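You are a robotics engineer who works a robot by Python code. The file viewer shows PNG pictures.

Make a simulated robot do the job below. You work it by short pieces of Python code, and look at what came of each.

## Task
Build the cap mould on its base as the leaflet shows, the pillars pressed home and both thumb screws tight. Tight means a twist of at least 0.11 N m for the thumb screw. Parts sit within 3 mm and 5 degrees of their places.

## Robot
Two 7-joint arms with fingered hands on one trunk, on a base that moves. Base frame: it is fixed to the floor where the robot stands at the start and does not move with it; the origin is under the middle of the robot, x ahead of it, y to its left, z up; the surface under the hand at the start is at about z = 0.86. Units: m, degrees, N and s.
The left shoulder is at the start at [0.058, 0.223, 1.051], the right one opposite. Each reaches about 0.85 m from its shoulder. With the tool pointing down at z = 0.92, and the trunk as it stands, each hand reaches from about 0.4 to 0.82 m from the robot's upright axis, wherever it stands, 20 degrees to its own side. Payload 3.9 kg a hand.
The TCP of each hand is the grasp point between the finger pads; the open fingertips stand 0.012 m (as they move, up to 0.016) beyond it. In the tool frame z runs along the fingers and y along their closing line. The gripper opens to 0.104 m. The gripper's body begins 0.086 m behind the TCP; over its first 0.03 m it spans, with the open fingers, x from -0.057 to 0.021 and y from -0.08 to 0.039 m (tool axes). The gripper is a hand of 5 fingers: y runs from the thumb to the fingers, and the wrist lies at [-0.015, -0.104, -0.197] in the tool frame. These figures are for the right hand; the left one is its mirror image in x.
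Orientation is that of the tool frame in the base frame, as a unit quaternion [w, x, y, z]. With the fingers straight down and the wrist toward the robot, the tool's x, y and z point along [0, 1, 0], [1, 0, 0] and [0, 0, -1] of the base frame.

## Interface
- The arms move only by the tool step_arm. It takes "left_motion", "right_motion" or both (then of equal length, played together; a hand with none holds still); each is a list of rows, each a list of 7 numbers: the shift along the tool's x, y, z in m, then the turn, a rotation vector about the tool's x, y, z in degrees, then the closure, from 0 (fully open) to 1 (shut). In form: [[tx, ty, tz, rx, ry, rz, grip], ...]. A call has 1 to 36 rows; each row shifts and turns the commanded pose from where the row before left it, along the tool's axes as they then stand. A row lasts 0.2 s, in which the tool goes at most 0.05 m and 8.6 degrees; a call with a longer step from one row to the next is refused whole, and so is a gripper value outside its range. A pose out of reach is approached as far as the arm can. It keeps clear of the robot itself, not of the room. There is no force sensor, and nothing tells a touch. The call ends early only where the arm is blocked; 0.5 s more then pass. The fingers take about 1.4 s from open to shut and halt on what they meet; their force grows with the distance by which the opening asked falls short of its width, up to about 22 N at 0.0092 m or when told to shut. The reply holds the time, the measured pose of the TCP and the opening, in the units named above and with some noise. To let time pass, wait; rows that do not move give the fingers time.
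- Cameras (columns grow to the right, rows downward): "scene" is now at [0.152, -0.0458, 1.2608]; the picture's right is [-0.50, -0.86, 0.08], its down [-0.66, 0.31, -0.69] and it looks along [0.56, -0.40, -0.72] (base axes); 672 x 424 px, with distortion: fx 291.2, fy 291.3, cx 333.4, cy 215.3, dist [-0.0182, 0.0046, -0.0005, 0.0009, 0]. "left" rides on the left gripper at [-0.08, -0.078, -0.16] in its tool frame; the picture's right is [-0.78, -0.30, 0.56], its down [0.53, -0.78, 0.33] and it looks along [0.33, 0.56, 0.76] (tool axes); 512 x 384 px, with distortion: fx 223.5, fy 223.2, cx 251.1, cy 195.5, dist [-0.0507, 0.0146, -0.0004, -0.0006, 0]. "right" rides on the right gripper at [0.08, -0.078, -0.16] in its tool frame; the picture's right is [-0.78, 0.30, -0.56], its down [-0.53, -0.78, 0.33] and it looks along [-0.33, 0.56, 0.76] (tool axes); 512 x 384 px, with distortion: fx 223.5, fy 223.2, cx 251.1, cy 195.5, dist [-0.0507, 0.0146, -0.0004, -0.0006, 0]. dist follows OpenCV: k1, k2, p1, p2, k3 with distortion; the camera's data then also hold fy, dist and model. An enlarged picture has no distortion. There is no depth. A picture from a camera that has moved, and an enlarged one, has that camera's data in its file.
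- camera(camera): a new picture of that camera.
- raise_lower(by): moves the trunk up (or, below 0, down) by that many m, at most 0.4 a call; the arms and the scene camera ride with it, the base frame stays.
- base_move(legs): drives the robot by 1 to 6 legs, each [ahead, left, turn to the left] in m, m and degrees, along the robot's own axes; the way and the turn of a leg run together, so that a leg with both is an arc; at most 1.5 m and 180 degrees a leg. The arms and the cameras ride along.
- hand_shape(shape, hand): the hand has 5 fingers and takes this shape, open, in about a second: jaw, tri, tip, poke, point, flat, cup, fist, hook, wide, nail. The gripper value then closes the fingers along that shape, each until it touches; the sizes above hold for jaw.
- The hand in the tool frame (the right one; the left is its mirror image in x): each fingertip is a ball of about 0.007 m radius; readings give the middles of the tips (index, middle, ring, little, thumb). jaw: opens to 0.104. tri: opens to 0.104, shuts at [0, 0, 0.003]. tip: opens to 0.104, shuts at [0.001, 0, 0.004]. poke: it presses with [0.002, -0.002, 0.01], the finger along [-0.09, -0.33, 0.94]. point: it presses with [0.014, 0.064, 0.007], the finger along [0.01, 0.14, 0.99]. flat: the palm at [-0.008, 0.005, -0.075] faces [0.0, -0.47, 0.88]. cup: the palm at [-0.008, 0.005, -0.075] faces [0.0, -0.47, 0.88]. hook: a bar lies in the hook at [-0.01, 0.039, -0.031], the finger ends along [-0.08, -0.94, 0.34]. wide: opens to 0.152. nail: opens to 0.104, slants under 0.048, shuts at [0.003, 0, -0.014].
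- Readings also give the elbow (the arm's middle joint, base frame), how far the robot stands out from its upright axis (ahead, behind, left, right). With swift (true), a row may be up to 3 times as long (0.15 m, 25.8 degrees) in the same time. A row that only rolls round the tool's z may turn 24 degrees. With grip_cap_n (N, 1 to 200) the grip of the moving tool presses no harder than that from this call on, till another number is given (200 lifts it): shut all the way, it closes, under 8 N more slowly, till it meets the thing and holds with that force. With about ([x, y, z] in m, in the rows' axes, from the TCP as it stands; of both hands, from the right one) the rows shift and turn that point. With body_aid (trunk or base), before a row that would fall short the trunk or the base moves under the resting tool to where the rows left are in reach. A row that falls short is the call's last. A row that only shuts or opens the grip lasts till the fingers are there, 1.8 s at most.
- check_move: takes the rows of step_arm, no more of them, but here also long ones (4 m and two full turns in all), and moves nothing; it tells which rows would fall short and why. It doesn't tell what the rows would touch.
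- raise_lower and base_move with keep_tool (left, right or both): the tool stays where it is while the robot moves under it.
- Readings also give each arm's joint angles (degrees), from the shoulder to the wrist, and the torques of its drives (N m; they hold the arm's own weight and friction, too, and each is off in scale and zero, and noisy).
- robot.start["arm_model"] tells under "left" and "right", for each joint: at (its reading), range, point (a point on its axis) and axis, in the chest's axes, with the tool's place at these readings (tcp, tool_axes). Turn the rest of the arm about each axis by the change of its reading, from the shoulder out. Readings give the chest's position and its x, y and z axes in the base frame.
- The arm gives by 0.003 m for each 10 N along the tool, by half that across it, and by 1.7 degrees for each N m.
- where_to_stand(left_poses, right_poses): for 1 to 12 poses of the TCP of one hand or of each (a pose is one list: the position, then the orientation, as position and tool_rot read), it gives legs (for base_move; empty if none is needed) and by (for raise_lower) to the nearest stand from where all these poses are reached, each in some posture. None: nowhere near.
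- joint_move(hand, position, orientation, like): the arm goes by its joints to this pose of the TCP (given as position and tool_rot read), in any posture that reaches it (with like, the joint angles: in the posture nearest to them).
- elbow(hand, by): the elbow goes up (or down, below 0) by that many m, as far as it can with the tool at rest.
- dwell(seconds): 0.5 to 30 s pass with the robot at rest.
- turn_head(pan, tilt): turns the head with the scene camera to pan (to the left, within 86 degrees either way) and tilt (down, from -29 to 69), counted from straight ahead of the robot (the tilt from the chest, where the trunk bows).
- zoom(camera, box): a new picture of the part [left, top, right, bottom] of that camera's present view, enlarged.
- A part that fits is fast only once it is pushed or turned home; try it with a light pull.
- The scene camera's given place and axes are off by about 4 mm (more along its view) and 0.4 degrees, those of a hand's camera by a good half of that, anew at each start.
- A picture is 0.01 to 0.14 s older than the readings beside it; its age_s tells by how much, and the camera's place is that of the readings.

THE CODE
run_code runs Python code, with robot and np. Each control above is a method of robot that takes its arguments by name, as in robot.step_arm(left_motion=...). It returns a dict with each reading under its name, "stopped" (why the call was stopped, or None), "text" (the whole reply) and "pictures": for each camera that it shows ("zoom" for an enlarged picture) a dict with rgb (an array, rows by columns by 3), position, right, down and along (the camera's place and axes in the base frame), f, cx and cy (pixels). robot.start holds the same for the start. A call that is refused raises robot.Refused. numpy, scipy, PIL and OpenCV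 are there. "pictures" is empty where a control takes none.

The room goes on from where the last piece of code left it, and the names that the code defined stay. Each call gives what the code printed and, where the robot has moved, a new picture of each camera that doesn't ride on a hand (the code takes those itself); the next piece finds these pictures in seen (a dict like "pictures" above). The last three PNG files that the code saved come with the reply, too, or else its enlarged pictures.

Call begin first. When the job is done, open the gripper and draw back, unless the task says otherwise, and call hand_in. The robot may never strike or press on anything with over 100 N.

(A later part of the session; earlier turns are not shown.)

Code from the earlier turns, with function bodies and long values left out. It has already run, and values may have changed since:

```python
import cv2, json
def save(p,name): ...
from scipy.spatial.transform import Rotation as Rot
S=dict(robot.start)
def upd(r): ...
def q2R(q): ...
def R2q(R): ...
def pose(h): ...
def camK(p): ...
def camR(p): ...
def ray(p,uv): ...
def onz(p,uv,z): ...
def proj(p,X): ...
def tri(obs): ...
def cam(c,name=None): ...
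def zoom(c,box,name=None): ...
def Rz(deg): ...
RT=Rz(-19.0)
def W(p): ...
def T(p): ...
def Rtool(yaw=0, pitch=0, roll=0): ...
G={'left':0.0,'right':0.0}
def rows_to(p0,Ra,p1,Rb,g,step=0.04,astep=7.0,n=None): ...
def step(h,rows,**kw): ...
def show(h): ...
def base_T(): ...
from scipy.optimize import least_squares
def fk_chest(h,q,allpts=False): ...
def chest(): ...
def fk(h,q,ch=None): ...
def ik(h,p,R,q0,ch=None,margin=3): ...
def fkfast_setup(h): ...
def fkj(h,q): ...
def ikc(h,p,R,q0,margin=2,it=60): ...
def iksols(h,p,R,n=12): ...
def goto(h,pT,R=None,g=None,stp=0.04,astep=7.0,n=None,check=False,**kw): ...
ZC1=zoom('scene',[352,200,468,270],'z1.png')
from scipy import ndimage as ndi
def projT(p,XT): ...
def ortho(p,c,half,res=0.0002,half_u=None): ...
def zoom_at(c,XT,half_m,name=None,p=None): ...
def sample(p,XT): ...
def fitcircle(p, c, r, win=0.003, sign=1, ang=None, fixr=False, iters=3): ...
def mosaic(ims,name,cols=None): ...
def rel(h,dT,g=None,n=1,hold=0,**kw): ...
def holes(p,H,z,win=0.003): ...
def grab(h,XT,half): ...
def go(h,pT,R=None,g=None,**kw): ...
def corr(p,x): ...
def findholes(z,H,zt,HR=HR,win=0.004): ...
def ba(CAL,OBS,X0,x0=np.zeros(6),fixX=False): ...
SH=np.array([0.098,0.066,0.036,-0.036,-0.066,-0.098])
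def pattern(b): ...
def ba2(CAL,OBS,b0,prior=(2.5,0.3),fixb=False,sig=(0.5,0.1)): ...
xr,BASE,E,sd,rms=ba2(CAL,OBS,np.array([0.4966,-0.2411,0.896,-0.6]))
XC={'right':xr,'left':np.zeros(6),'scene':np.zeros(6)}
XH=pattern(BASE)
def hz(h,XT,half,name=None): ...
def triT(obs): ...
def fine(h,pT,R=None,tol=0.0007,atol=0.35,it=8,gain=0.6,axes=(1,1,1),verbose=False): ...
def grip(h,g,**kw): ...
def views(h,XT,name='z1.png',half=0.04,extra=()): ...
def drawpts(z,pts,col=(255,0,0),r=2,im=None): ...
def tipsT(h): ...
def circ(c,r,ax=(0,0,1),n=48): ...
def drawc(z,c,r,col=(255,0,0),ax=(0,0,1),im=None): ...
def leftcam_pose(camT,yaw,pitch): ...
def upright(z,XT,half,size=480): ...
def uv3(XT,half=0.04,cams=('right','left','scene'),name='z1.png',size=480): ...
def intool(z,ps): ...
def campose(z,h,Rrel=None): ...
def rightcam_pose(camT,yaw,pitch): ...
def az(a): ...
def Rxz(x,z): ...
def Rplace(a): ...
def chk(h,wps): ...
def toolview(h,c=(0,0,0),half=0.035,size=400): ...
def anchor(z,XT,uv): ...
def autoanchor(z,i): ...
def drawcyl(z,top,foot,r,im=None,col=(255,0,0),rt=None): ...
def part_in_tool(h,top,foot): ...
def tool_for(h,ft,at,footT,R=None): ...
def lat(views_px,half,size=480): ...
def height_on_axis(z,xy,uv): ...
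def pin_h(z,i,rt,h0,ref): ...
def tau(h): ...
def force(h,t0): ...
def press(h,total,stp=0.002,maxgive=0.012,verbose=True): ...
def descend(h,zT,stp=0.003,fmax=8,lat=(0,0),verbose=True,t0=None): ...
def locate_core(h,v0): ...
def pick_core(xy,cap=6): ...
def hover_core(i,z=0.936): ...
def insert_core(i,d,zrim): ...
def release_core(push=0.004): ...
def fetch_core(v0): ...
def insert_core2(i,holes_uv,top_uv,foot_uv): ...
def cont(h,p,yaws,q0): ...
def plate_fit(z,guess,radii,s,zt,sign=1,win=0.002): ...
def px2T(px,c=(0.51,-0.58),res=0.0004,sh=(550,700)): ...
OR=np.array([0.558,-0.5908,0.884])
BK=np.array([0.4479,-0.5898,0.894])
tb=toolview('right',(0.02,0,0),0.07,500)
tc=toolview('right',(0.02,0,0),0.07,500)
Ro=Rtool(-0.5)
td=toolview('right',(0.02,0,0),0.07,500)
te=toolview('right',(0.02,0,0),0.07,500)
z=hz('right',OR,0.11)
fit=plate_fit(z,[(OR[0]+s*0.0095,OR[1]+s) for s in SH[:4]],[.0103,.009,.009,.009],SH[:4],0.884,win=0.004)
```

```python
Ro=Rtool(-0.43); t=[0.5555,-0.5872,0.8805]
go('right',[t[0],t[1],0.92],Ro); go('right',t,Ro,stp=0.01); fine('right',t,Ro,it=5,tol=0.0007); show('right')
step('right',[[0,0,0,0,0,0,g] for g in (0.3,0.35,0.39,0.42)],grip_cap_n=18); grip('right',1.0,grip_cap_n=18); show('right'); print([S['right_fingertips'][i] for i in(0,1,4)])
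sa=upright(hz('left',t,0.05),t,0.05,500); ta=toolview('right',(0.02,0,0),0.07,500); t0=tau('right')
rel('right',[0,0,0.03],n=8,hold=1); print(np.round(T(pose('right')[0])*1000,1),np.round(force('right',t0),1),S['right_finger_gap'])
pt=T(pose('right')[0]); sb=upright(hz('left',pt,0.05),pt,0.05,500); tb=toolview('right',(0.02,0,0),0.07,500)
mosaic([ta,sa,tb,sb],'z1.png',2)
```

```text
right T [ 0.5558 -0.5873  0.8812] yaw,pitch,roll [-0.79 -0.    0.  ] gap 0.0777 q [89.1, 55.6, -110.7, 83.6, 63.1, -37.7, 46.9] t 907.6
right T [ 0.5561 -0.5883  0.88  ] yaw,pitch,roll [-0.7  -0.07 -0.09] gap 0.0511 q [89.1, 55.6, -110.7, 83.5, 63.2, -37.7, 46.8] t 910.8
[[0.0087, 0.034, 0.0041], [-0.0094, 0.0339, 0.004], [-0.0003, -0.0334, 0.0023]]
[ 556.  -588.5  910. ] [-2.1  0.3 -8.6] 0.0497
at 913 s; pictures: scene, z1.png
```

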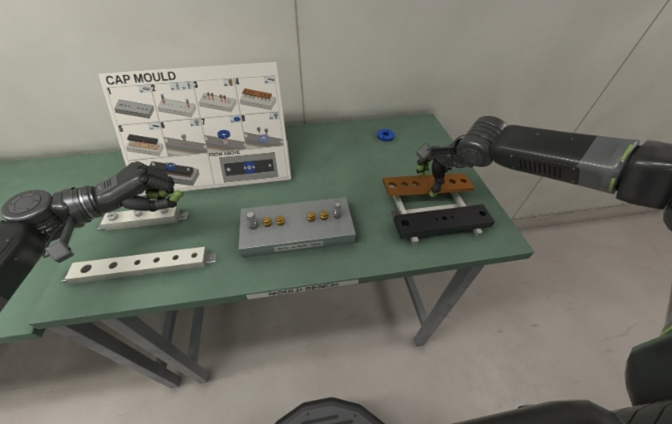

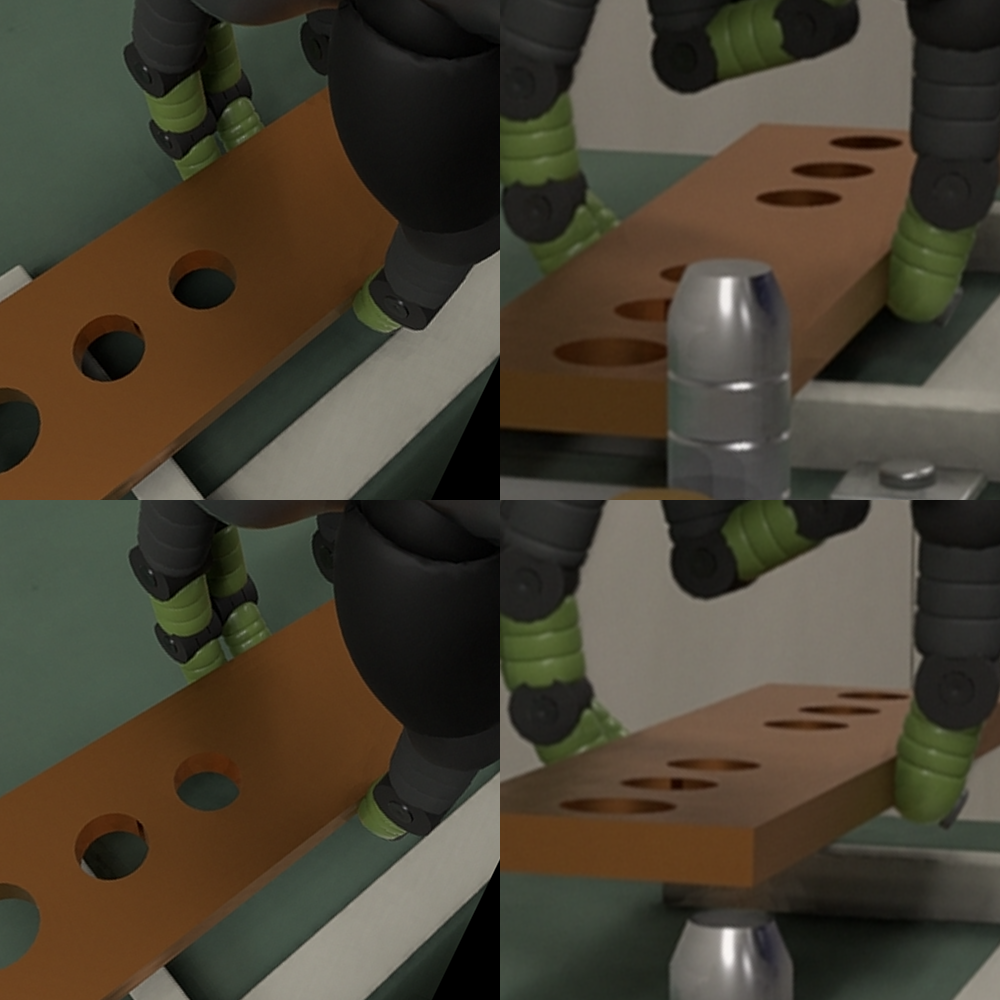

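```python
BC=BASE[:3].copy()
go('right',[0.55,-0.585,0.965],Ro,stp=0.01)
go('right',[BC[0],BC[1],0.965],Rtool(BASE[3]),stp=0.02)
t=[BC[0],BC[1],0.953]; go('right',t,Rtool(BASE[3]),stp=0.005); upd(robot.dwell(seconds=0.5)); show('right')
def plate_views(zc,name='z1.png',half=0.03):
    a=[upright(hz(c,[XH[0][0],XH[0][1],zc],half*1.15),[XH[0][0],XH[0][1],zc],half,400) for c in('right','left','scene')]
    b=[upright(hz(c,[XH[5][0],XH[5][1],zc],half*1.15),[XH[5][0],XH[5][1],zc],half,400) for c in('right','left','scene')]
    mosaic(a+b,name,3); return a,b
Va,Vb=plate_views(0.94)
```

```text
right T [ 0.4969 -0.2416  0.9534] yaw,pitch,roll [-0.79 -0.04 -0.25] gap 0.0485 q [94.2, 18.4, -104.5, 97.0, 52.9, -72.5, 89.8] t 921.4
at 921 s; pictures: scene, z1.png
```

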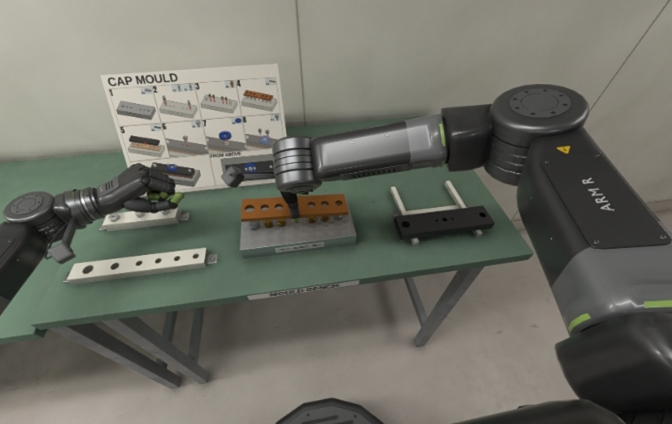

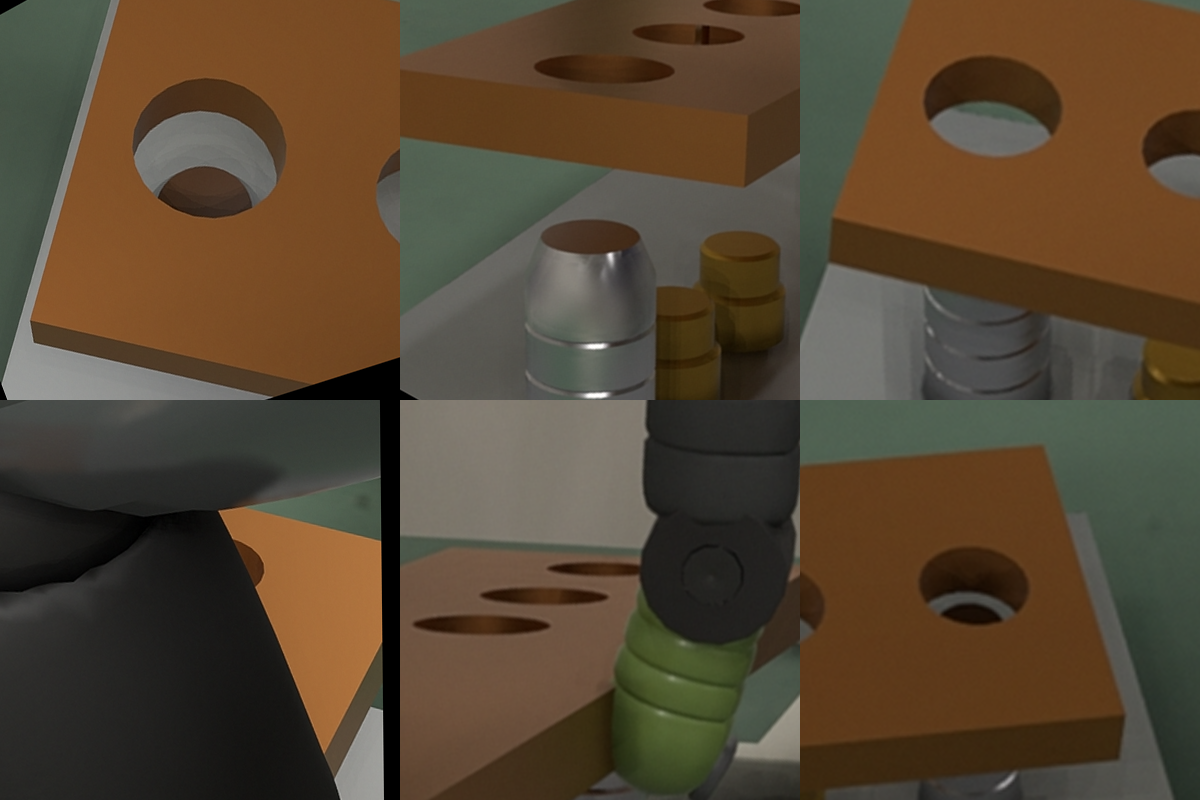

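```python
zs=zoom_at('scene',BC+[0,0,0.02],0.085)
Rb=Rz(BASE[3])
def basept(du,dv,dz=0): return BC+Rb@np.array([du,dv,dz])
def edgepts(z,Xa,Xb,n=25,win=8):
    s=np.linspace(0,1,n)[:,None]; X=Xa+s*(Xb-Xa); uv=projT(z,X); t=uv[-1]-uv[0]; t/=np.linalg.norm(t); nr=np.array([-t[1],t[0]])
    im=np.asarray(z['rgb']).astype(np.float32); o=np.arange(-win,win,0.1)
    P=uv[:,None,:]+o[None,:,None]*nr
    pr=sum(np.stack([ndi.map_coordinates(im[...,k],[P[...,1]+j*t[1],P[...,0]+j*t[0]],order=1,mode='nearest') for k in range(3)],-1) for j in(-2,-1,0,1,2))
    g=np.linalg.norm(ndi.gaussian_filter1d(pr,8,axis=1,order=1),axis=-1)
    return X,uv+o[g.argmax(1)][:,None]*nr,nr
oC=findholes(ZC1,XH,BASE[2]); print(list(oC))
SOBS=[(ZC1,[(XH[i],v_[0],None) for i,v_ in oC.items()])]
def solve_scene(SOBS):
    def f(x):
        out=[]
        for k,(z,ob) in enumerate(SOBS):
            e=x[6+6*k:12+6*k]; q=corr(z,x[:6]+e); s=np.linalg.norm(W(BC)-q['position'])/q['f']*1000
            for X,uv,nr in ob:
                r=(projT(q,X)-uv)*s
                out+=list(np.ravel(r)/0.1) if nr is None else list((r@nr)/0.5)
            out+=list(e[:3]/0.5)+list(e[3:]/0.08)
        return np.r_[out,x[:3]/5,x[3:6]/0.5]
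    s=least_squares(f,np.zeros(6+6*len(SOBS)),loss='soft_l1'); return s.x[:6],s.x[6:].reshape(-1,6),np.sqrt(np.mean(s.fun**2))
xs,Es,rms=solve_scene(SOBS); print(xs,rms)
zc=corr(zs,xs); im=zc['rgb'].copy()
for a_,b_ in [((-.06,.13),(-.06,-.13)),((-.06,.13),(.06,.13)),((-.06,-.13),(.06,-.13))]:
    p_=projT(zc,np.array([basept(*a_),basept(*b_)])); cv2.line(im,tuple(np.round(p_[0]*16).astype(int)),tuple(np.round(p_[1]*16).astype(int)),(255,0,0),1,cv2.LINE_AA,4)
mosaic([im],'z1.png')
```

```text
[0, 1, 2, 3, 4, 5]
[ 1.1858 -0.6062 -7.8764 -0.0498 -0.2607  0.1823] 0.366821064874247
at 921 s; pictures: z1.png
```

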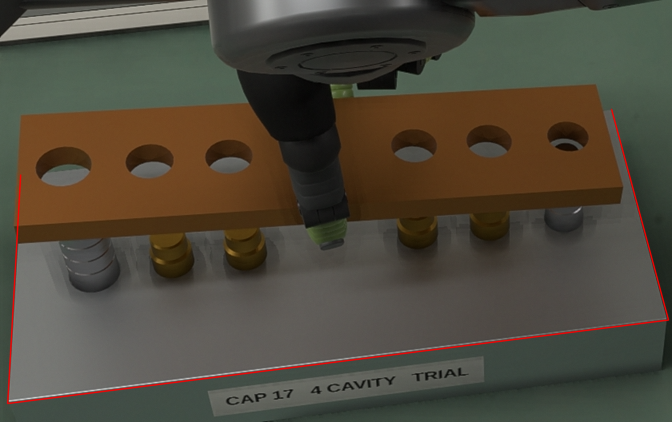

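```python
def base_edges(zc,segs):
    return [edgepts(zc,basept(*a_),basept(*b_),15,4) for a_,b_ in segs]
SOBS.append((zs,base_edges(zc,[((-.06,.125),(-.06,-.125)),((-.055,.13),(0.0,.13)),((-.055,-.13),(.05,-.13))])))
xs,Es,rms=solve_scene(SOBS); print(xs,Es,rms); XC['scene']=xs
def platepose(x): return np.array(x[:3])*1e-3, Rot.from_euler('ZYX',x[3:6],degrees=True).as_matrix()
def fit_plate(groups,x0):
    # groups: list of (views, fixed obs, plate obs); each group shares a small camera shift
    def f(x):
        c,Rm=platepose(x); out=[]
        for k,g in enumerate(groups):
            e=x[6+3*k:9+3*k]
            for z,kind,X,uv in g['obs']:
                q=dict(z); q['position']=z['position']+e*1e-3
                XX=c+Rm@np.array(X) if kind=='p' else np.array(X)
                s=np.linalg.norm(W(XX)-q['position'])/q['f']*1000
                out+=list((projT(q,XX)-uv)*s/0.2)
            out+=list(e/g['sig'])
        return np.array(out)
    s=least_squares(f,np.r_[x0,np.zeros(3*len(groups))],loss='soft_l1'); return s.x[:6],s.x[6:].reshape(-1,3),np.sqrt(np.mean(s.fun**2))
PT0=XH[0]+[0,0,0.04]; PT5=XH[5]+[0,0,0.04]
zq=corr(zs,xs+Es[1])
groups=[dict(sig=1.0,obs=[(Va[0],'p',(0,.098,0),(209.5,148)),(Va[0],'p',(-.029,.115,0),(31,321)),(Va[0],'f',PT0,(205,211))]),
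 dict(sig=1.5,obs=[(Va[1],'p',(0,.098,0),(204,69)),(Va[1],'p',(0,.066,0),(288.5,33.5)),(Va[1],'p',(-.029,.115,0),(347,114)),(Va[1],'p',(-.029,.115,-.01),(345,186)),(Va[1],'f',PT0,(190.5,236)),(Vb[1],'p',(0,-.036,0),(81,224)),(Vb[1],'p',(0,-.066,0),(144,196))]),
 dict(sig=0.3,obs=[(zq,'p',(0,s,0),uv) for s,uv in zip(SH,[(63.5,166),(149.5,161),(229,156.5),(414,145.5),(489,141),(567.5,136.5)])]+[(zq,'p',(-.029,-.115,0),(622,187)),(zq,'p',(.029,-.115,0),(597,85)),(zq,'p',(.029,.115,0),(20,115))])]
xp,e,rms=fit_plate(groups,np.r_[BC*1e3+[0,0,58],0,0,0]); print(xp,e,rms,BC*1e3)
c,Rm=platepose(xp); print([np.round((c+Rm@[0,s,-0.01]-X)*1e3,1) for s,X in((.098,PT0),(-.098,PT5))])
```

```text
[ 4.1997  0.1848 -9.7151 -0.1142 -0.0224  0.1786] [[-0.0131 -0.0163  0.0683 -0.0062  0.0117 -0.0025]
 [ 0.0454  0.0181 -0.1151  0.0033 -0.0123  0.0068]] 0.26210759714805015
[ 494.8774 -242.04    954.0816   -0.3992    0.6224    4.5339] [[-0.0605  0.8028  0.5228]
 [-1.3004 -0.3666  1.4591]
 [-0.0676  0.1039 -0.1805]] 0.6655937919237911 [ 496.5345 -241.2667  895.6734]
[array([-1.8, -0.3, 16.2]), array([-1.7,  0.3,  0.7])]
at 921 s; pictures: none, as the robot has not moved
```

```python
def move_part(h,xp,cT,yaw,**kw):
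    c,Rm=platepose(xp); p,R=pose(h); D=RT@Rz(yaw)@Rm.T@RT.T
    Rn=D@R; pn=T(W(cT)+D@(p-W(c))); go(h,pn,Rn,**kw); return pn,Rn
rel('right',[0,0,0.004],n=1)
xp2=xp.copy(); xp2[2]+=4
pn,Rn=move_part('right',xp2,BC+[0,0,0.04+0.01+0.005],BASE[3],stp=0.003,astep=1); fine('right',pn,Rn,it=3); show('right')
Va,Vb=plate_views(0.94); zq=hz('scene',BC+[0,0,0.02],0.085,'z2.png')
```

```text
right T [ 0.4985 -0.2412  0.9486] yaw,pitch,roll [-0.71  0.46 -4.53] gap 0.0486 q [94.5, 15.6, -105.6, 94.9, 52.9, -75.5, 88.4] t 925.0
at 925 s; pictures: scene, z1.png, z2.png
```

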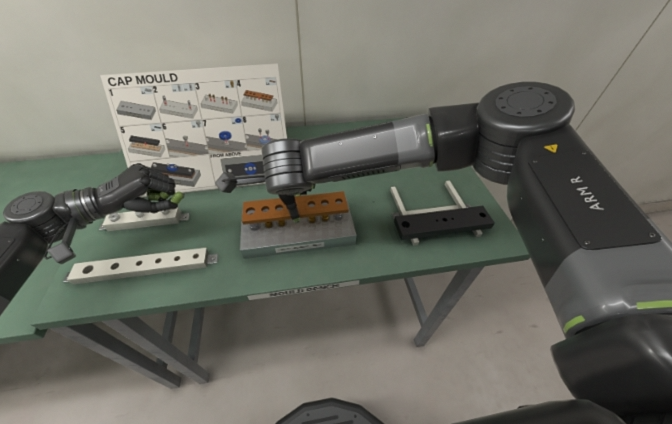

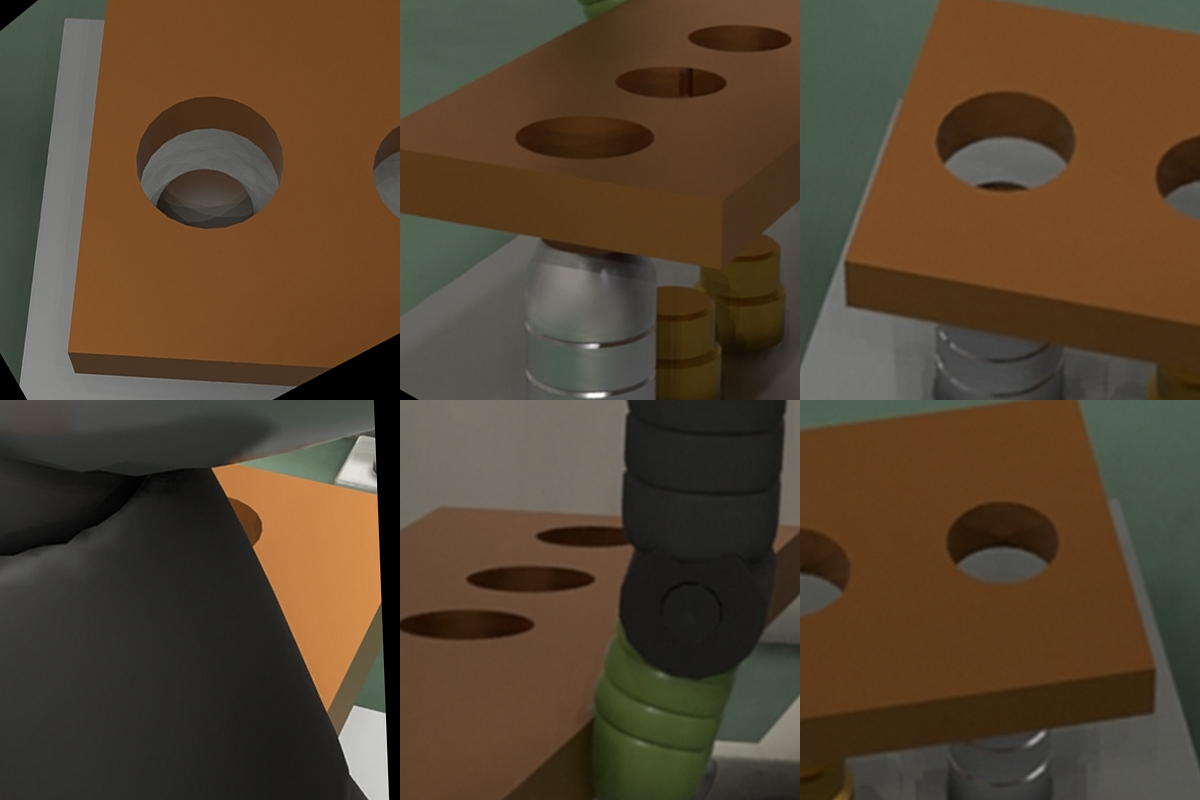

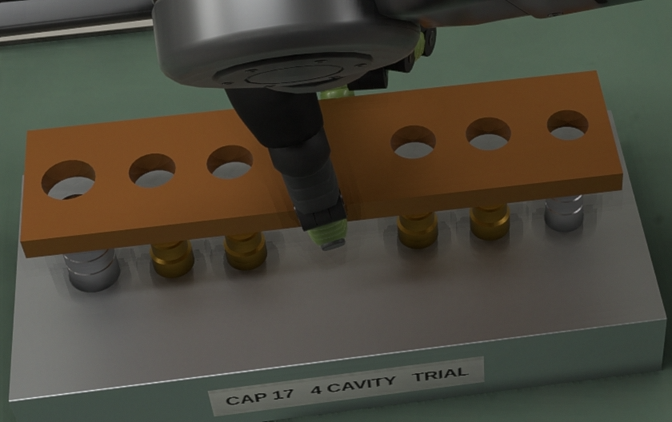

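```python
groups=[dict(sig=1.0,obs=[(Va[0],'p',(0,.098,0),(210,162)),(Va[0],'p',(-.029,.115,0),(69,352)),(Va[0],'f',PT0,(206,212))]),
 dict(sig=1.5,obs=[(Va[1],'p',(0,.098,0),(185,136.5)),(Va[1],'p',(0,.066,0),(271,82)),(Va[1],'p',(0,.036,0),(339.5,38.5)),(Va[1],'p',(-.029,.115,0),(323,197)),(Va[1],'p',(-.029,.115,-.01),(321,267)),(Va[1],'f',PT0,(190.5,236)),(Vb[1],'p',(0,-.036,0),(66,224)),(Vb[1],'p',(0,-.066,0),(131,179))]),
 dict(sig=0.5,obs=[(zq,'p',(0,s,0),uv) for s,uv in zip(SH,[(68.5,179.5),(152,170.5),(230,162),(413,142.5),(488.5,133.5),(567.5,125))])+0 if False else dict(sig=0.5,obs=[(zq,'p',(0,s,0),uv) for s,uv in zip(SH,[(68.5,179.5),(152,170.5),(230,162),(413,142.5),(488.5,133.5),(567.5,125)])]+[(zq,'p',(-.029,-.115,0),(622,174)),(zq,'p',(.029,-.115,0),(597,71)),(zq,'p',(.029,.115,0),(27,132))])]
```

```text
Traceback (most recent call last):
  File "code92", line 4
    dict(sig=0.5,obs=[(zq,'p',(0,s,0),uv) for s,uv in zip(SH,[(68.5,179.5),(152,170.5),(230,162),(413,142.5),(488.5,133.5),(567.5,125))])+0 if False else dict(sig=0.5,obs=[(zq,'p',(0,s,0),uv) for s,uv in zip(SH,[(68.5,179.5),(152,170.5),(230,162),(413,142.5),(488.5,133.5),(567.5,125)])]+[(zq,'p',(-.029,-.115,0),(622,174)),(zq,'p',(.029,-.115,0),(597,71)),(zq,'p',(.029,.115,0),(27,132))])]
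                                                                                                                                      ^
SyntaxError: closing parenthesis ')' does not match opening parenthesis '['
at 925 s; pictures: none, as the robot has not moved
```

```python
sobs=[(zq,'p',(0,s,0),uv) for s,uv in zip(SH,[(68.5,179.5),(152,170.5),(230,162),(413,142.5),(488.5,133.5),(567.5,125)])]
sobs+=[(zq,'p',(-.029,-.115,0),(622,174)),(zq,'p',(.029,-.115,0),(597,71)),(zq,'p',(.029,.115,0),(27,132))]
groups=[dict(sig=1.0,obs=[(Va[0],'p',(0,.098,0),(210,162)),(Va[0],'p',(-.029,.115,0),(69,352)),(Va[0],'f',PT0,(206,212))]),
 dict(sig=1.5,obs=[(Va[1],'p',(0,.098,0),(185,136.5)),(Va[1],'p',(0,.066,0),(271,82)),(Va[1],'p',(0,.036,0),(339.5,38.5)),(Va[1],'p',(-.029,.115,0),(323,197)),(Va[1],'p',(-.029,.115,-.01),(321,267)),(Va[1],'f',PT0,(190.5,236)),(Vb[1],'p',(0,-.036,0),(66,224)),(Vb[1],'p',(0,-.066,0),(131,179))]),
 dict(sig=0.5,obs=sobs)]
xp,e,rms=fit_plate(groups,np.r_[BC*1e3+[0,0,55],0,0,0]); print(xp,e,rms)
c,Rm=platepose(xp); offs=[(c+Rm@[0,s,-0.01]-X) for s,X in((.098,PT0),(-.098,PT5))]; print(np.round(np.array(offs)*1e3,1))
if max(np.linalg.norm(o[:2]) for o in offs)<0.002 and abs(xp[5])<1.2:
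    pn,Rn=move_part('right',xp,BC+[0,0,0.04+0.01+0.002],BASE[3],stp=0.003,astep=1)
    ok=descend('right',pn[2]-0.016,0.002,9); print(ok)
    Va,Vb=plate_views(0.93)
```

```text
[ 497.0826 -241.7833  951.1469   -0.7961    0.4659   -0.0428] [[ 0.5214  0.8535 -0.0699]
 [-1.3772 -0.1203  1.5108]
 [-0.2427  0.1277 -0.1841]] 0.6271927318809825
[[ 1.  -0.5  5.4]
 [-0.  -0.5  5.5]]
0 [ 496.6 -240.7  943.6] lag -0.4 F [-1.2 -0.6  1. ] 0.0486
1 [ 497.5 -241.7  941. ] lag -1.2 F [-1.8 -0.8  1.4] 0.0486
2 [ 498.1 -241.5  940.2] lag -0.1 F [-1.1 -0.3  0.8] 0.0486
3 [ 498.3 -240.3  937.3] lag -1.2 F [-0.6 -0.1  1. ] 0.0486
4 [ 497.8 -241.7  935.1] lag -1.5 F [-0.9 -0.5  0.7] 0.0486
5 [ 497.4 -241.3  933.3] lag -1.4 F [-1.  -0.5  0.6] 0.0486
6 [ 496.9 -241.8  932. ] lag -0.9 F [-0.6  0.1  0.7] 0.0486
7 [ 497.2 -241.4  931. ] lag -0.0 F [-1.8 -0.3  2.1] 0.0486
8 [ 497.3 -241.   929.6] lag 0.5 F [-2.  -0.6  1.6] 0.0486
True
at 931 s; pictures: scene, z1.png
```

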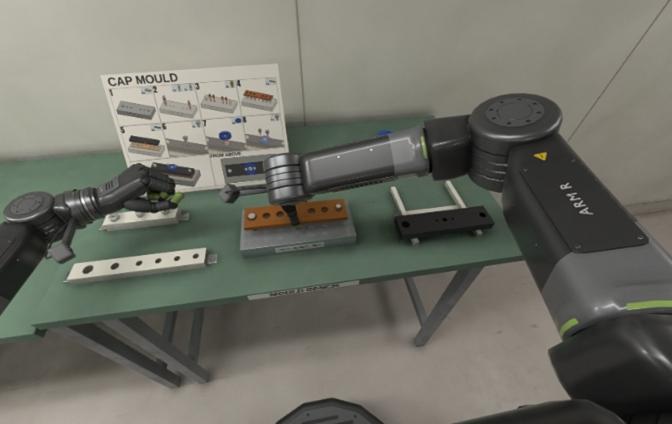

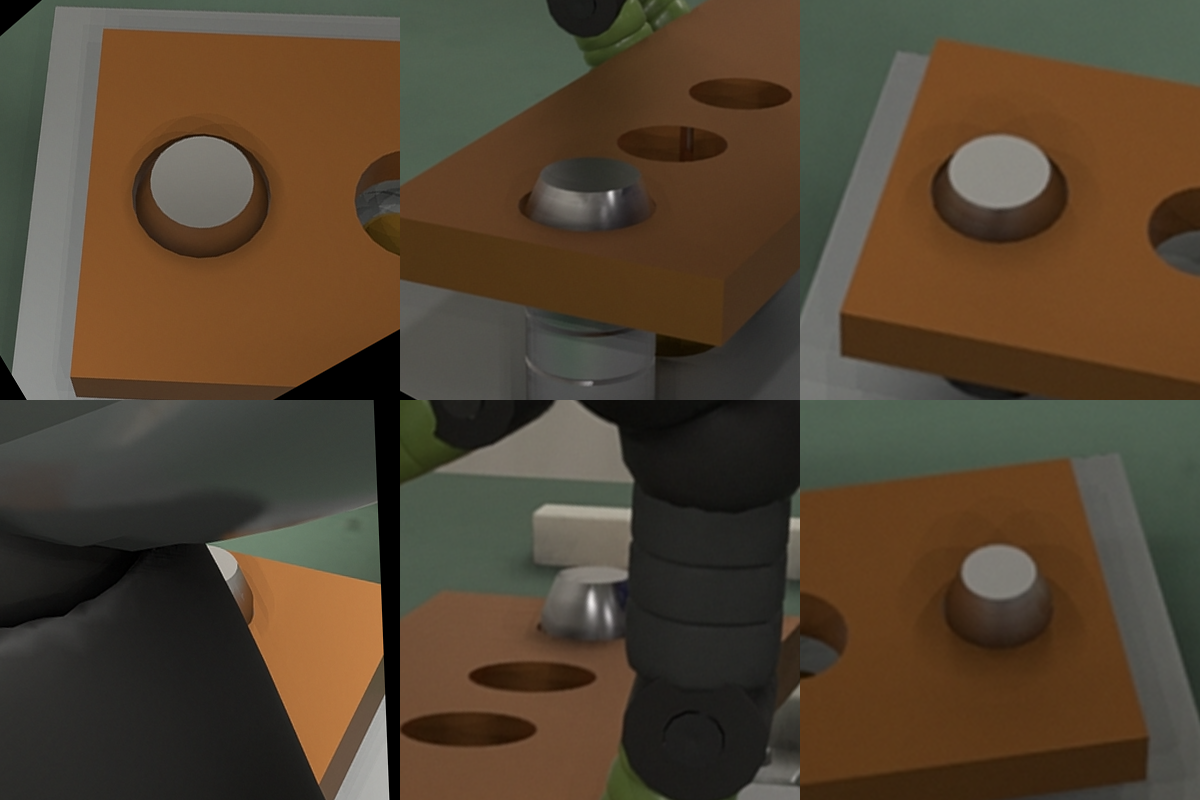

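```python
ok=descend('right',0.9085,0.002,6); print(ok)
Va,Vb=plate_views(0.915)
```

```text
0 [ 496.8 -241.1  925.6] lag -2.1 F [ 0.6  0.  -0.6] 0.0486
1 [ 497.6 -240.   924.7] lag -1.1 F [ 0.9  0.1 -0.7] 0.0486
2 [ 496.2 -241.   922.6] lag -1.2 F [ 1.5  0.4 -0.7] 0.0486
3 [ 496.5 -241.   919.3] lag -2.6 F [ 1.1 -0.9 -0.4] 0.0486
4 [ 497.9 -240.5  919.6] lag -0.4 F [ 0.6 -0.6  0.3] 0.0486
5 [ 496.9 -240.1  916. ] lag -2.1 F [ 1.1  0.1 -0.3] 0.0486
6 [ 497.5 -240.5  915.4] lag -0.8 F [ 0.7  0.  -0.2] 0.0486
7 [ 497.6 -240.2  913.1] lag -1.2 F [ 1.4  0.2 -1.1] 0.0486
8 [ 497.8 -241.8  912.4] lag 0.1 F [ 0.2 -0.1  0.3] 0.0486
9 [ 497.5 -240.6  908.4] lag -2.0 F [ 0.9  0.4 -0.8] 0.0486
10 [ 497.7 -240.5  908. ] lag -0.5 F [ 1.  -1.3  3.3] 0.0481
True
at 936 s; pictures: scene, z1.png
```

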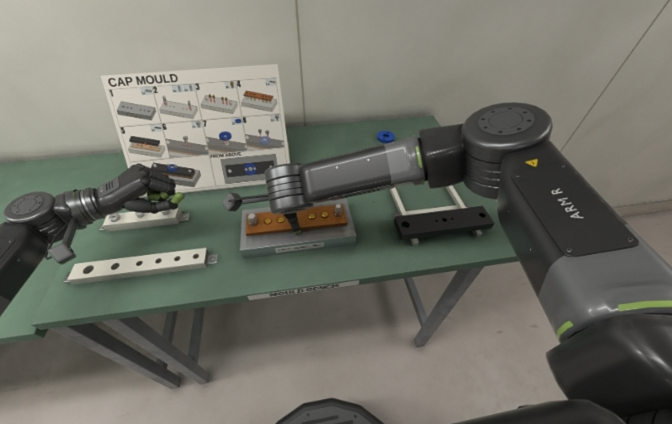

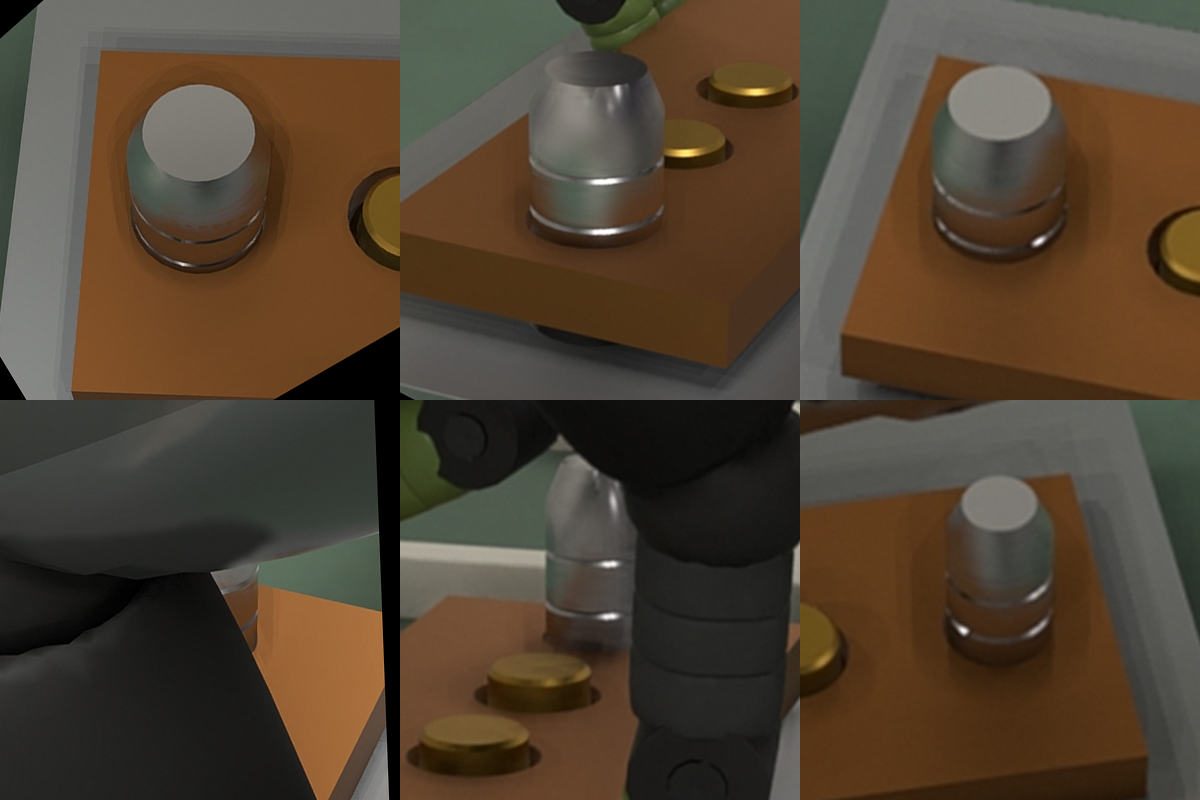

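```python
rel('right',[0,0,0.0015],hold=1)
step('right',[[0,0,0,0,0,0,g] for g in (0.6,0.56,0.53,0.51,0.49,0.47,0.45,0.43,0.4,0.35,0.3,0.25,0.25)])
rel('right',[0,0,0.03],n=4); rel('right',[0,0,0.05],n=3)
Va,Vb=plate_views(0.91)
```

```text
at 943 s; pictures: scene, z1.png
```

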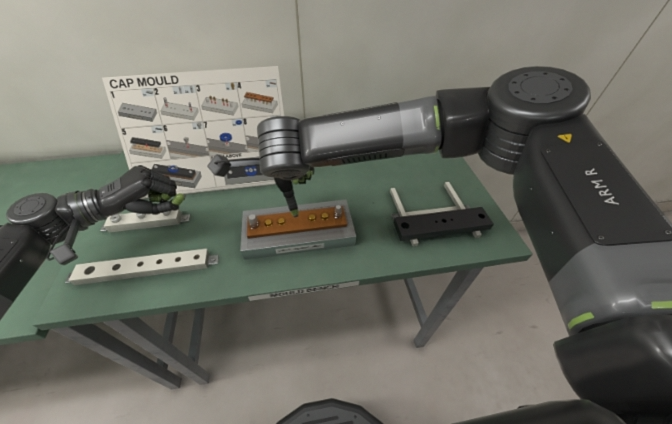

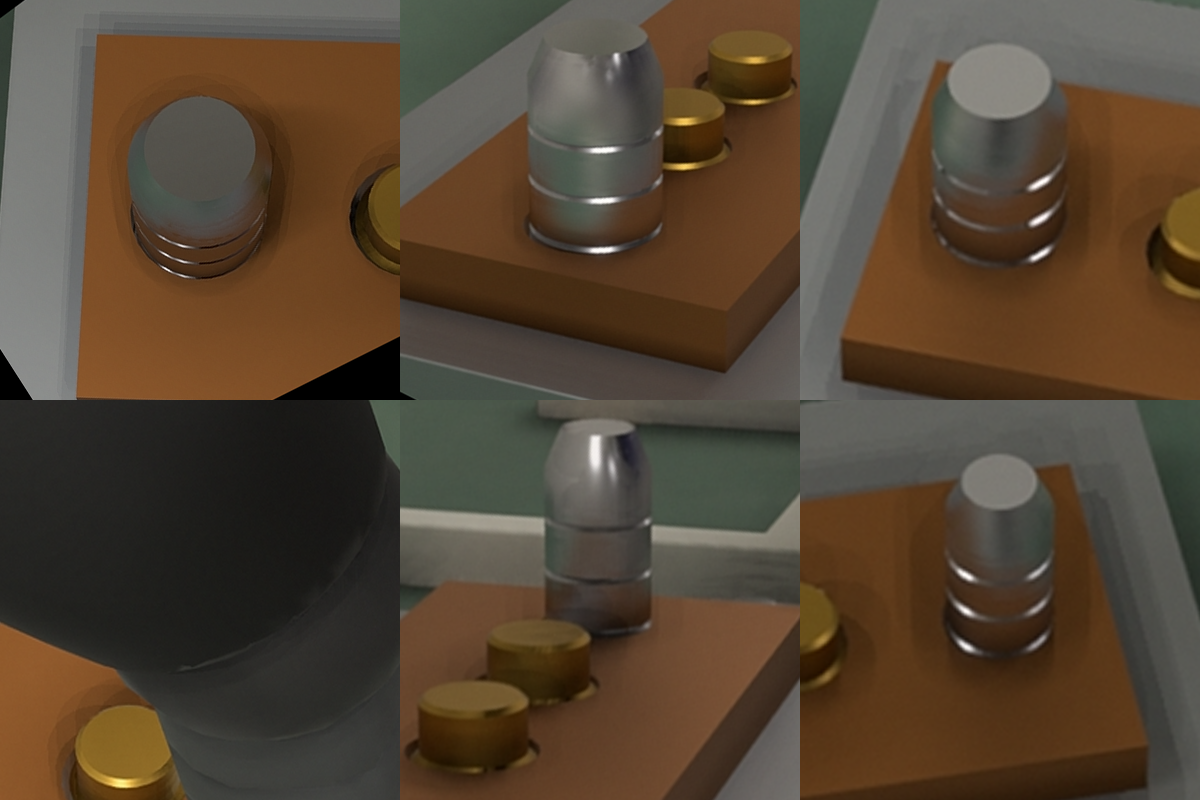

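```python
go('right',[0.455,-0.62,1.0],Rtool(-0.5)); upd(robot.dwell(seconds=0.5))
z=hz('right',BK,0.11)
sb_=[0.098,0.02,0,-0.02]
fit=plate_fit(z,[(BK[0]+s*0.01,BK[1]+s) for s in sb_],[.0103,.0033,.0063,.0033],sb_,0.894,win=0.0028); print(fit)
t=[fit[0][0]*1e-3,fit[0][1]*1e-3,0.8845]; Rk=Rtool(-0.57); assert np.linalg.norm(np.array(t[:2])-BK[:2])<0.003
go('right',[t[0],t[1],0.93],Rk); go('right',t,Rk,stp=0.01); fine('right',t,Rk,it=5,tol=0.0007); show('right')
step('right',[[0,0,0,0,0,0,g] for g in (0.3,0.35,0.39,0.42)],grip_cap_n=200); grip('right',1.0,grip_cap_n=200); show('right'); print([S['right_fingertips'][i] for i in(0,1,4)])
ta=toolview('right',(0.02,0,0),0.07,500); t0=tau('right'); sa=upright(hz('scene',t,0.09),t,0.12,500)
rel('right',[0,0,0.016],n=5,hold=3); print(np.round(T(pose('right')[0])*1000,1),np.round(force('right',t0),1),S['right_finger_gap'])
pt=T(pose('right')[0]); sb=upright(hz('scene',pt,0.09),pt,0.12,500); tb=toolview('right',(0.02,0,0),0.07,500)
mosaic([ta,sa,tb,sb],'z1.png',2)
```

```text
(array([ 448.7481, -589.0789,  893.4896,   -0.4491]), array([20.6 ,  6.61, 12.37,  6.6 ]), array([ 0.01, -0.  , -0.01, -0.01, -0.05,  0.03,  0.06, -0.02]))
right T [ 0.4483 -0.5887  0.8845] yaw,pitch,roll [-0.38  0.07  0.09] gap 0.0802 q [89.5, 71.6, -112.8, 108.1, 47.5, -42.1, 59.6] t 950.7
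right T [ 0.4484 -0.5889  0.8842] yaw,pitch,roll [-0.38 -0.03  0.16] gap 0.0494 q [89.5, 71.5, -112.7, 108.0, 47.6, -42.2, 59.5] t 953.8
[[0.0085, 0.0335, 0.0045], [-0.0093, 0.0338, 0.0037], [0.0007, -0.0337, 0.0037]]
[ 450.1 -587.5  905.6] [ 1.  -0.3  5.4] 0.0129
at 956 s; pictures: scene, z1.png
```

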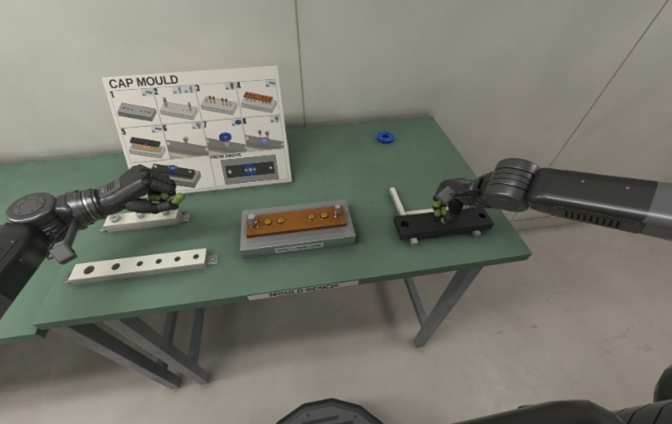

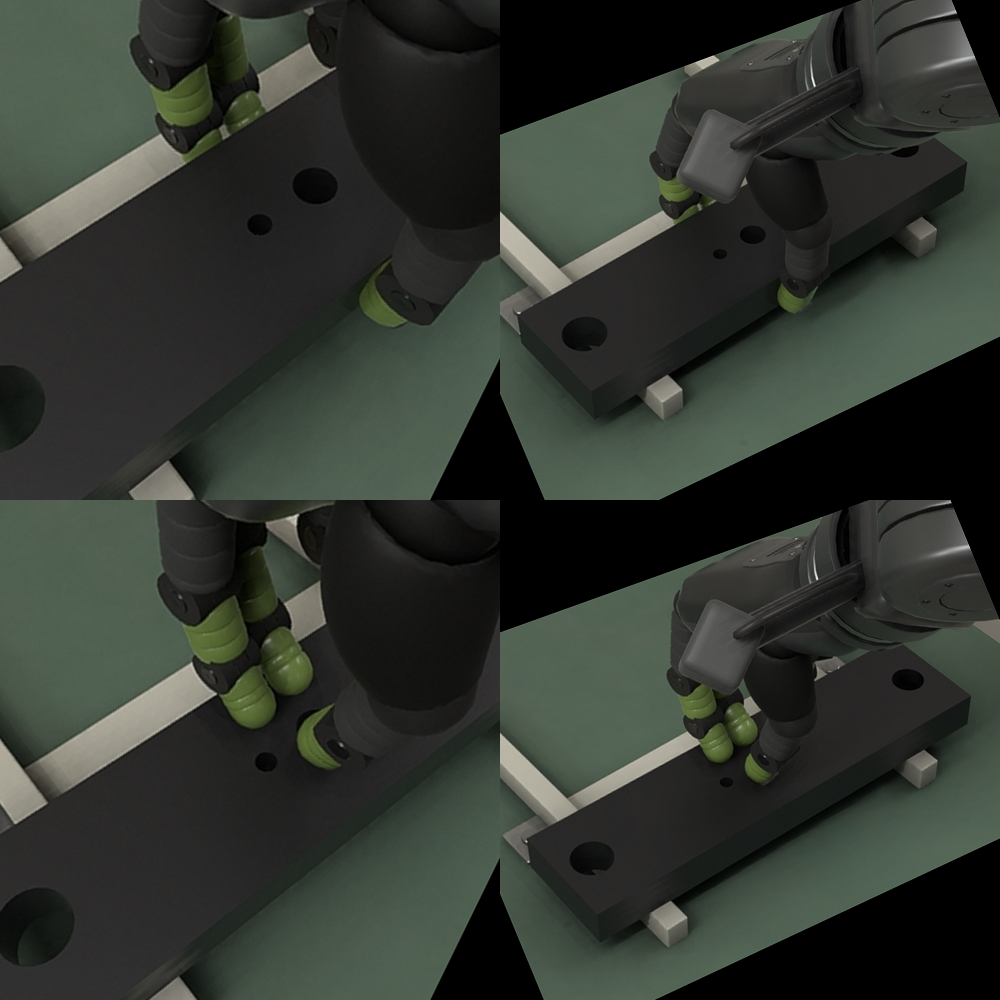

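```python
rel('right',[0,0,0.03],n=3)
upd(robot.hand_shape(shape='jaw',hand='right')); G['right']=0
go('right',[0.455,-0.62,1.0],Rtool(-0.5),g=0.2); upd(robot.dwell(seconds=0.5))
z=hz('right',BK,0.11)
fit=plate_fit(z,[(BK[0]+s*0.01,BK[1]+s) for s in sb_],[.0103,.0033,.0063,.0033],sb_,0.894,win=0.0028); print(fit)
mosaic([ortho(z,BK,0.13,0.0003,0.06)],'z1.png')
```

```text
(array([ 447.9845, -591.9303,  894.218 ,   -1.4181]), array([20.59,  6.58, 12.39,  6.56]), array([ 0.  , -0.02,  0.01,  0.06, -0.  ,  0.01, -0.  , -0.05]))
at 960 s; pictures: scene, z1.png
```

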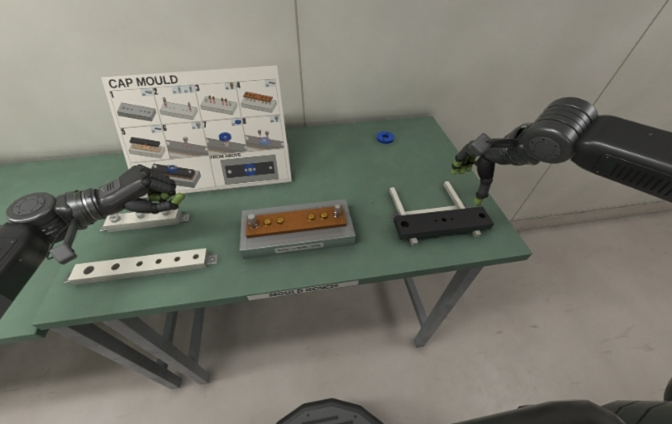

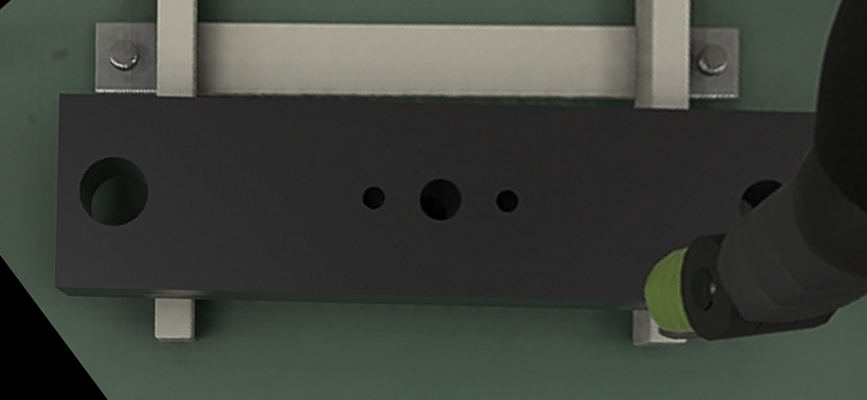

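```python
BK=np.array([0.448,-0.5918,0.894]); Rk=Rtool(-1.4); t=[BK[0],BK[1]+0.002,0.881]
go('right',[t[0],t[1],0.93],Rk,g=0.25); go('right',t+np.array([0,0,-0.002]),Rk,stp=0.01); rel('right',[0,0,0.002],hold=1); show('right')
t0=tau('right')
step('right',[[0,0,0,0,0,0,g] for g in (0.3,0.35,0.39,0.42)],grip_cap_n=200); grip('right',1.0,grip_cap_n=200); show('right'); print(S['right_fingertips'],np.round(force('right',t0),1))
ims=[toolview('right',(0.0,0,0),0.06,400)]
for k in range(8):
    rel('right',[0,0,0.0015],hold=1); print(np.round(T(pose('right')[0])*1000,1),np.round(force('right',t0),1),S['right_finger_gap'])
    if k in(3,7): ims.append(toolview('right',(0.0,0,0),0.06,400))
    if S['right_finger_gap']<0.045: break
pt=T(pose('right')[0]); ims.append(upright(hz('scene',pt,0.09),pt,0.12,400)); print(S['right_fingertips'])
mosaic(ims,'z1.png',2)
```

```text
right T [ 0.4481 -0.5885  0.8812] yaw,pitch,roll [-1.27  0.09 -0.07] gap 0.0803 q [85.6, 72.0, -108.2, 108.6, 46.2, -43.8, 60.0] t 963.7
right T [ 0.4479 -0.5881  0.881 ] yaw,pitch,roll [-1.04  0.03 -0.16] gap 0.0502 q [85.6, 72.2, -108.3, 108.7, 46.3, -43.7, 59.7] t 967.6
[[0.0064, 0.036, 0.0038], [-0.0111, 0.0361, 0.0038], [-0.0284, 0.0366, 0.0003], [-0.0431, 0.0363, -0.0131], [0.0003, -0.0312, 0.0031]] [ 3.6  0.1 -1.5]
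[ 447.7 -588.3  881.1] [ 4.4 -0.1 -2.5] 0.0498
[ 447.6 -588.3  881.3] [ 2.4  0.3 -3. ] 0.0493
[ 447.6 -588.4  881.5] [ 4.6  1.1 -8.1] 0.0492
[ 446.8 -589.2  882.7] [ 0.7  1.5 -9.1] 0.049
[ 445.7 -589.2  882.9] [ -0.3   1.6 -14. ] 0.0485
[ 447.  -591.5  883.9] [ -0.    0.4 -17.5] 0.048
[ 446.9 -590.   885. ] [ -0.1   0.1 -17.7] 0.0478
[ 448.2 -589.9  886.6] [  1.2   0.  -18.9] 0.0478
[[0.0058, 0.0346, 0.0039], [-0.0117, 0.0361, 0.0044], [-0.0268, 0.0342, 0.0], [-0.0414, 0.0338, -0.0123], [0.0009, -0.0321, 0.003]]
at 972 s; pictures: scene, z1.png
```

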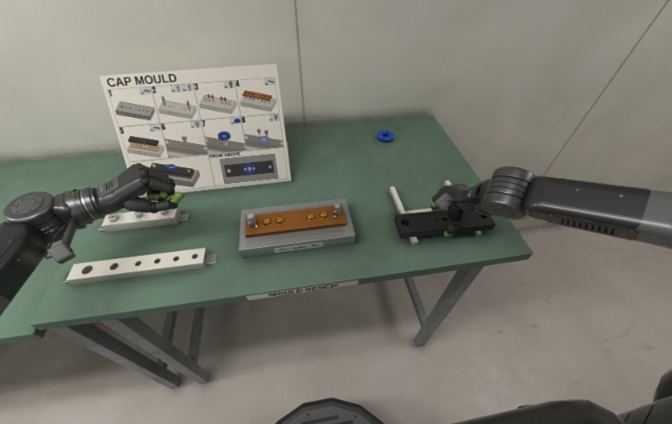

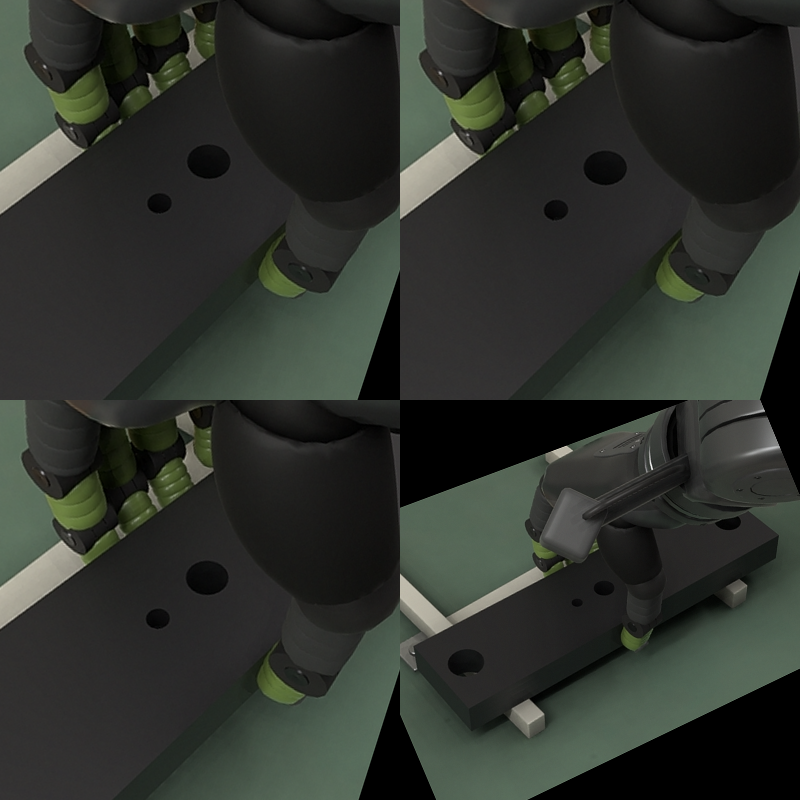

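```python
rel('right',[0,0,-0.009],n=4,hold=1); print(np.round(force('right',t0),1)); show('right')
step('right',[[0,0,0,0,0,0,g] for g in (0.55,0.5,0.45,0.4,0.35,0.3,0.25,0.25)])
rel('right',[0,0,0.03],n=4); go('right',[0.45,-0.50,1.03],Rtool(0))
upd(robot.hand_shape(shape='tri',hand='right')); G['right']=0
go('left',[0.46,0.0,1.06],Rtool(-40,25)); go('left',[0.44,-0.02,1.04],Rtool(0))
upd(robot.hand_shape(shape='tri',hand='left')); G['left']=0
upd(robot.base_move(legs=[[-0.025,-0.355,0]])); print(base_T()); upd(robot.dwell(seconds=0.5)); show('right'); show('left')
upd(robot.turn_head(pan=0,tilt=48))
zq=hz('scene',BK,0.08,'z1.png')
sa_=[0.098,0.02,0,-0.02,-0.098]
print(plate_fit(zq,[(BK[0]+s*0.02,BK[1]+s) for s in sa_],[.0103,.0033,.0063,.0033,.0083],sa_,0.894,win=0.0028))
```

```text
[-2.5 -3.   3.3]
right T [ 0.4481 -0.5898  0.8852] yaw,pitch,roll [-1.36  0.28 -0.2 ] gap 0.0482 q [85.6, 72.3, -107.6, 108.9, 46.5, -44.4, 59.7] t 973.1
(array([-0.048 , -0.5921]), 0.3999999999999986)
right T [ 0.4269 -0.8565  1.0301] yaw,pitch,roll [ 0.04  0.25 -0.04] gap 0.0987 q [103.9, 64.8, -101.0, 118.2, 63.4, -66.9, 60.0] t 987.1
left T [ 0.4183 -0.375   1.0403] yaw,pitch,roll [0.03 0.59 0.43] gap 0.104 q [76.2, 55.2, -65.5, 121.0, 55.6, -86.8, 60.1] t 987.1
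(array([ 446.4168, -593.6717,  896.6357,   -1.4177]), array([20.28,  6.53, 12.26,  6.52, 16.43]), array([ 4.08, -1.7 , -0.67,  2.22, -0.35,  1.12, -0.05,  0.01,  0.47, -4.3 ]))
at 988 s; pictures: scene, z1.png
```

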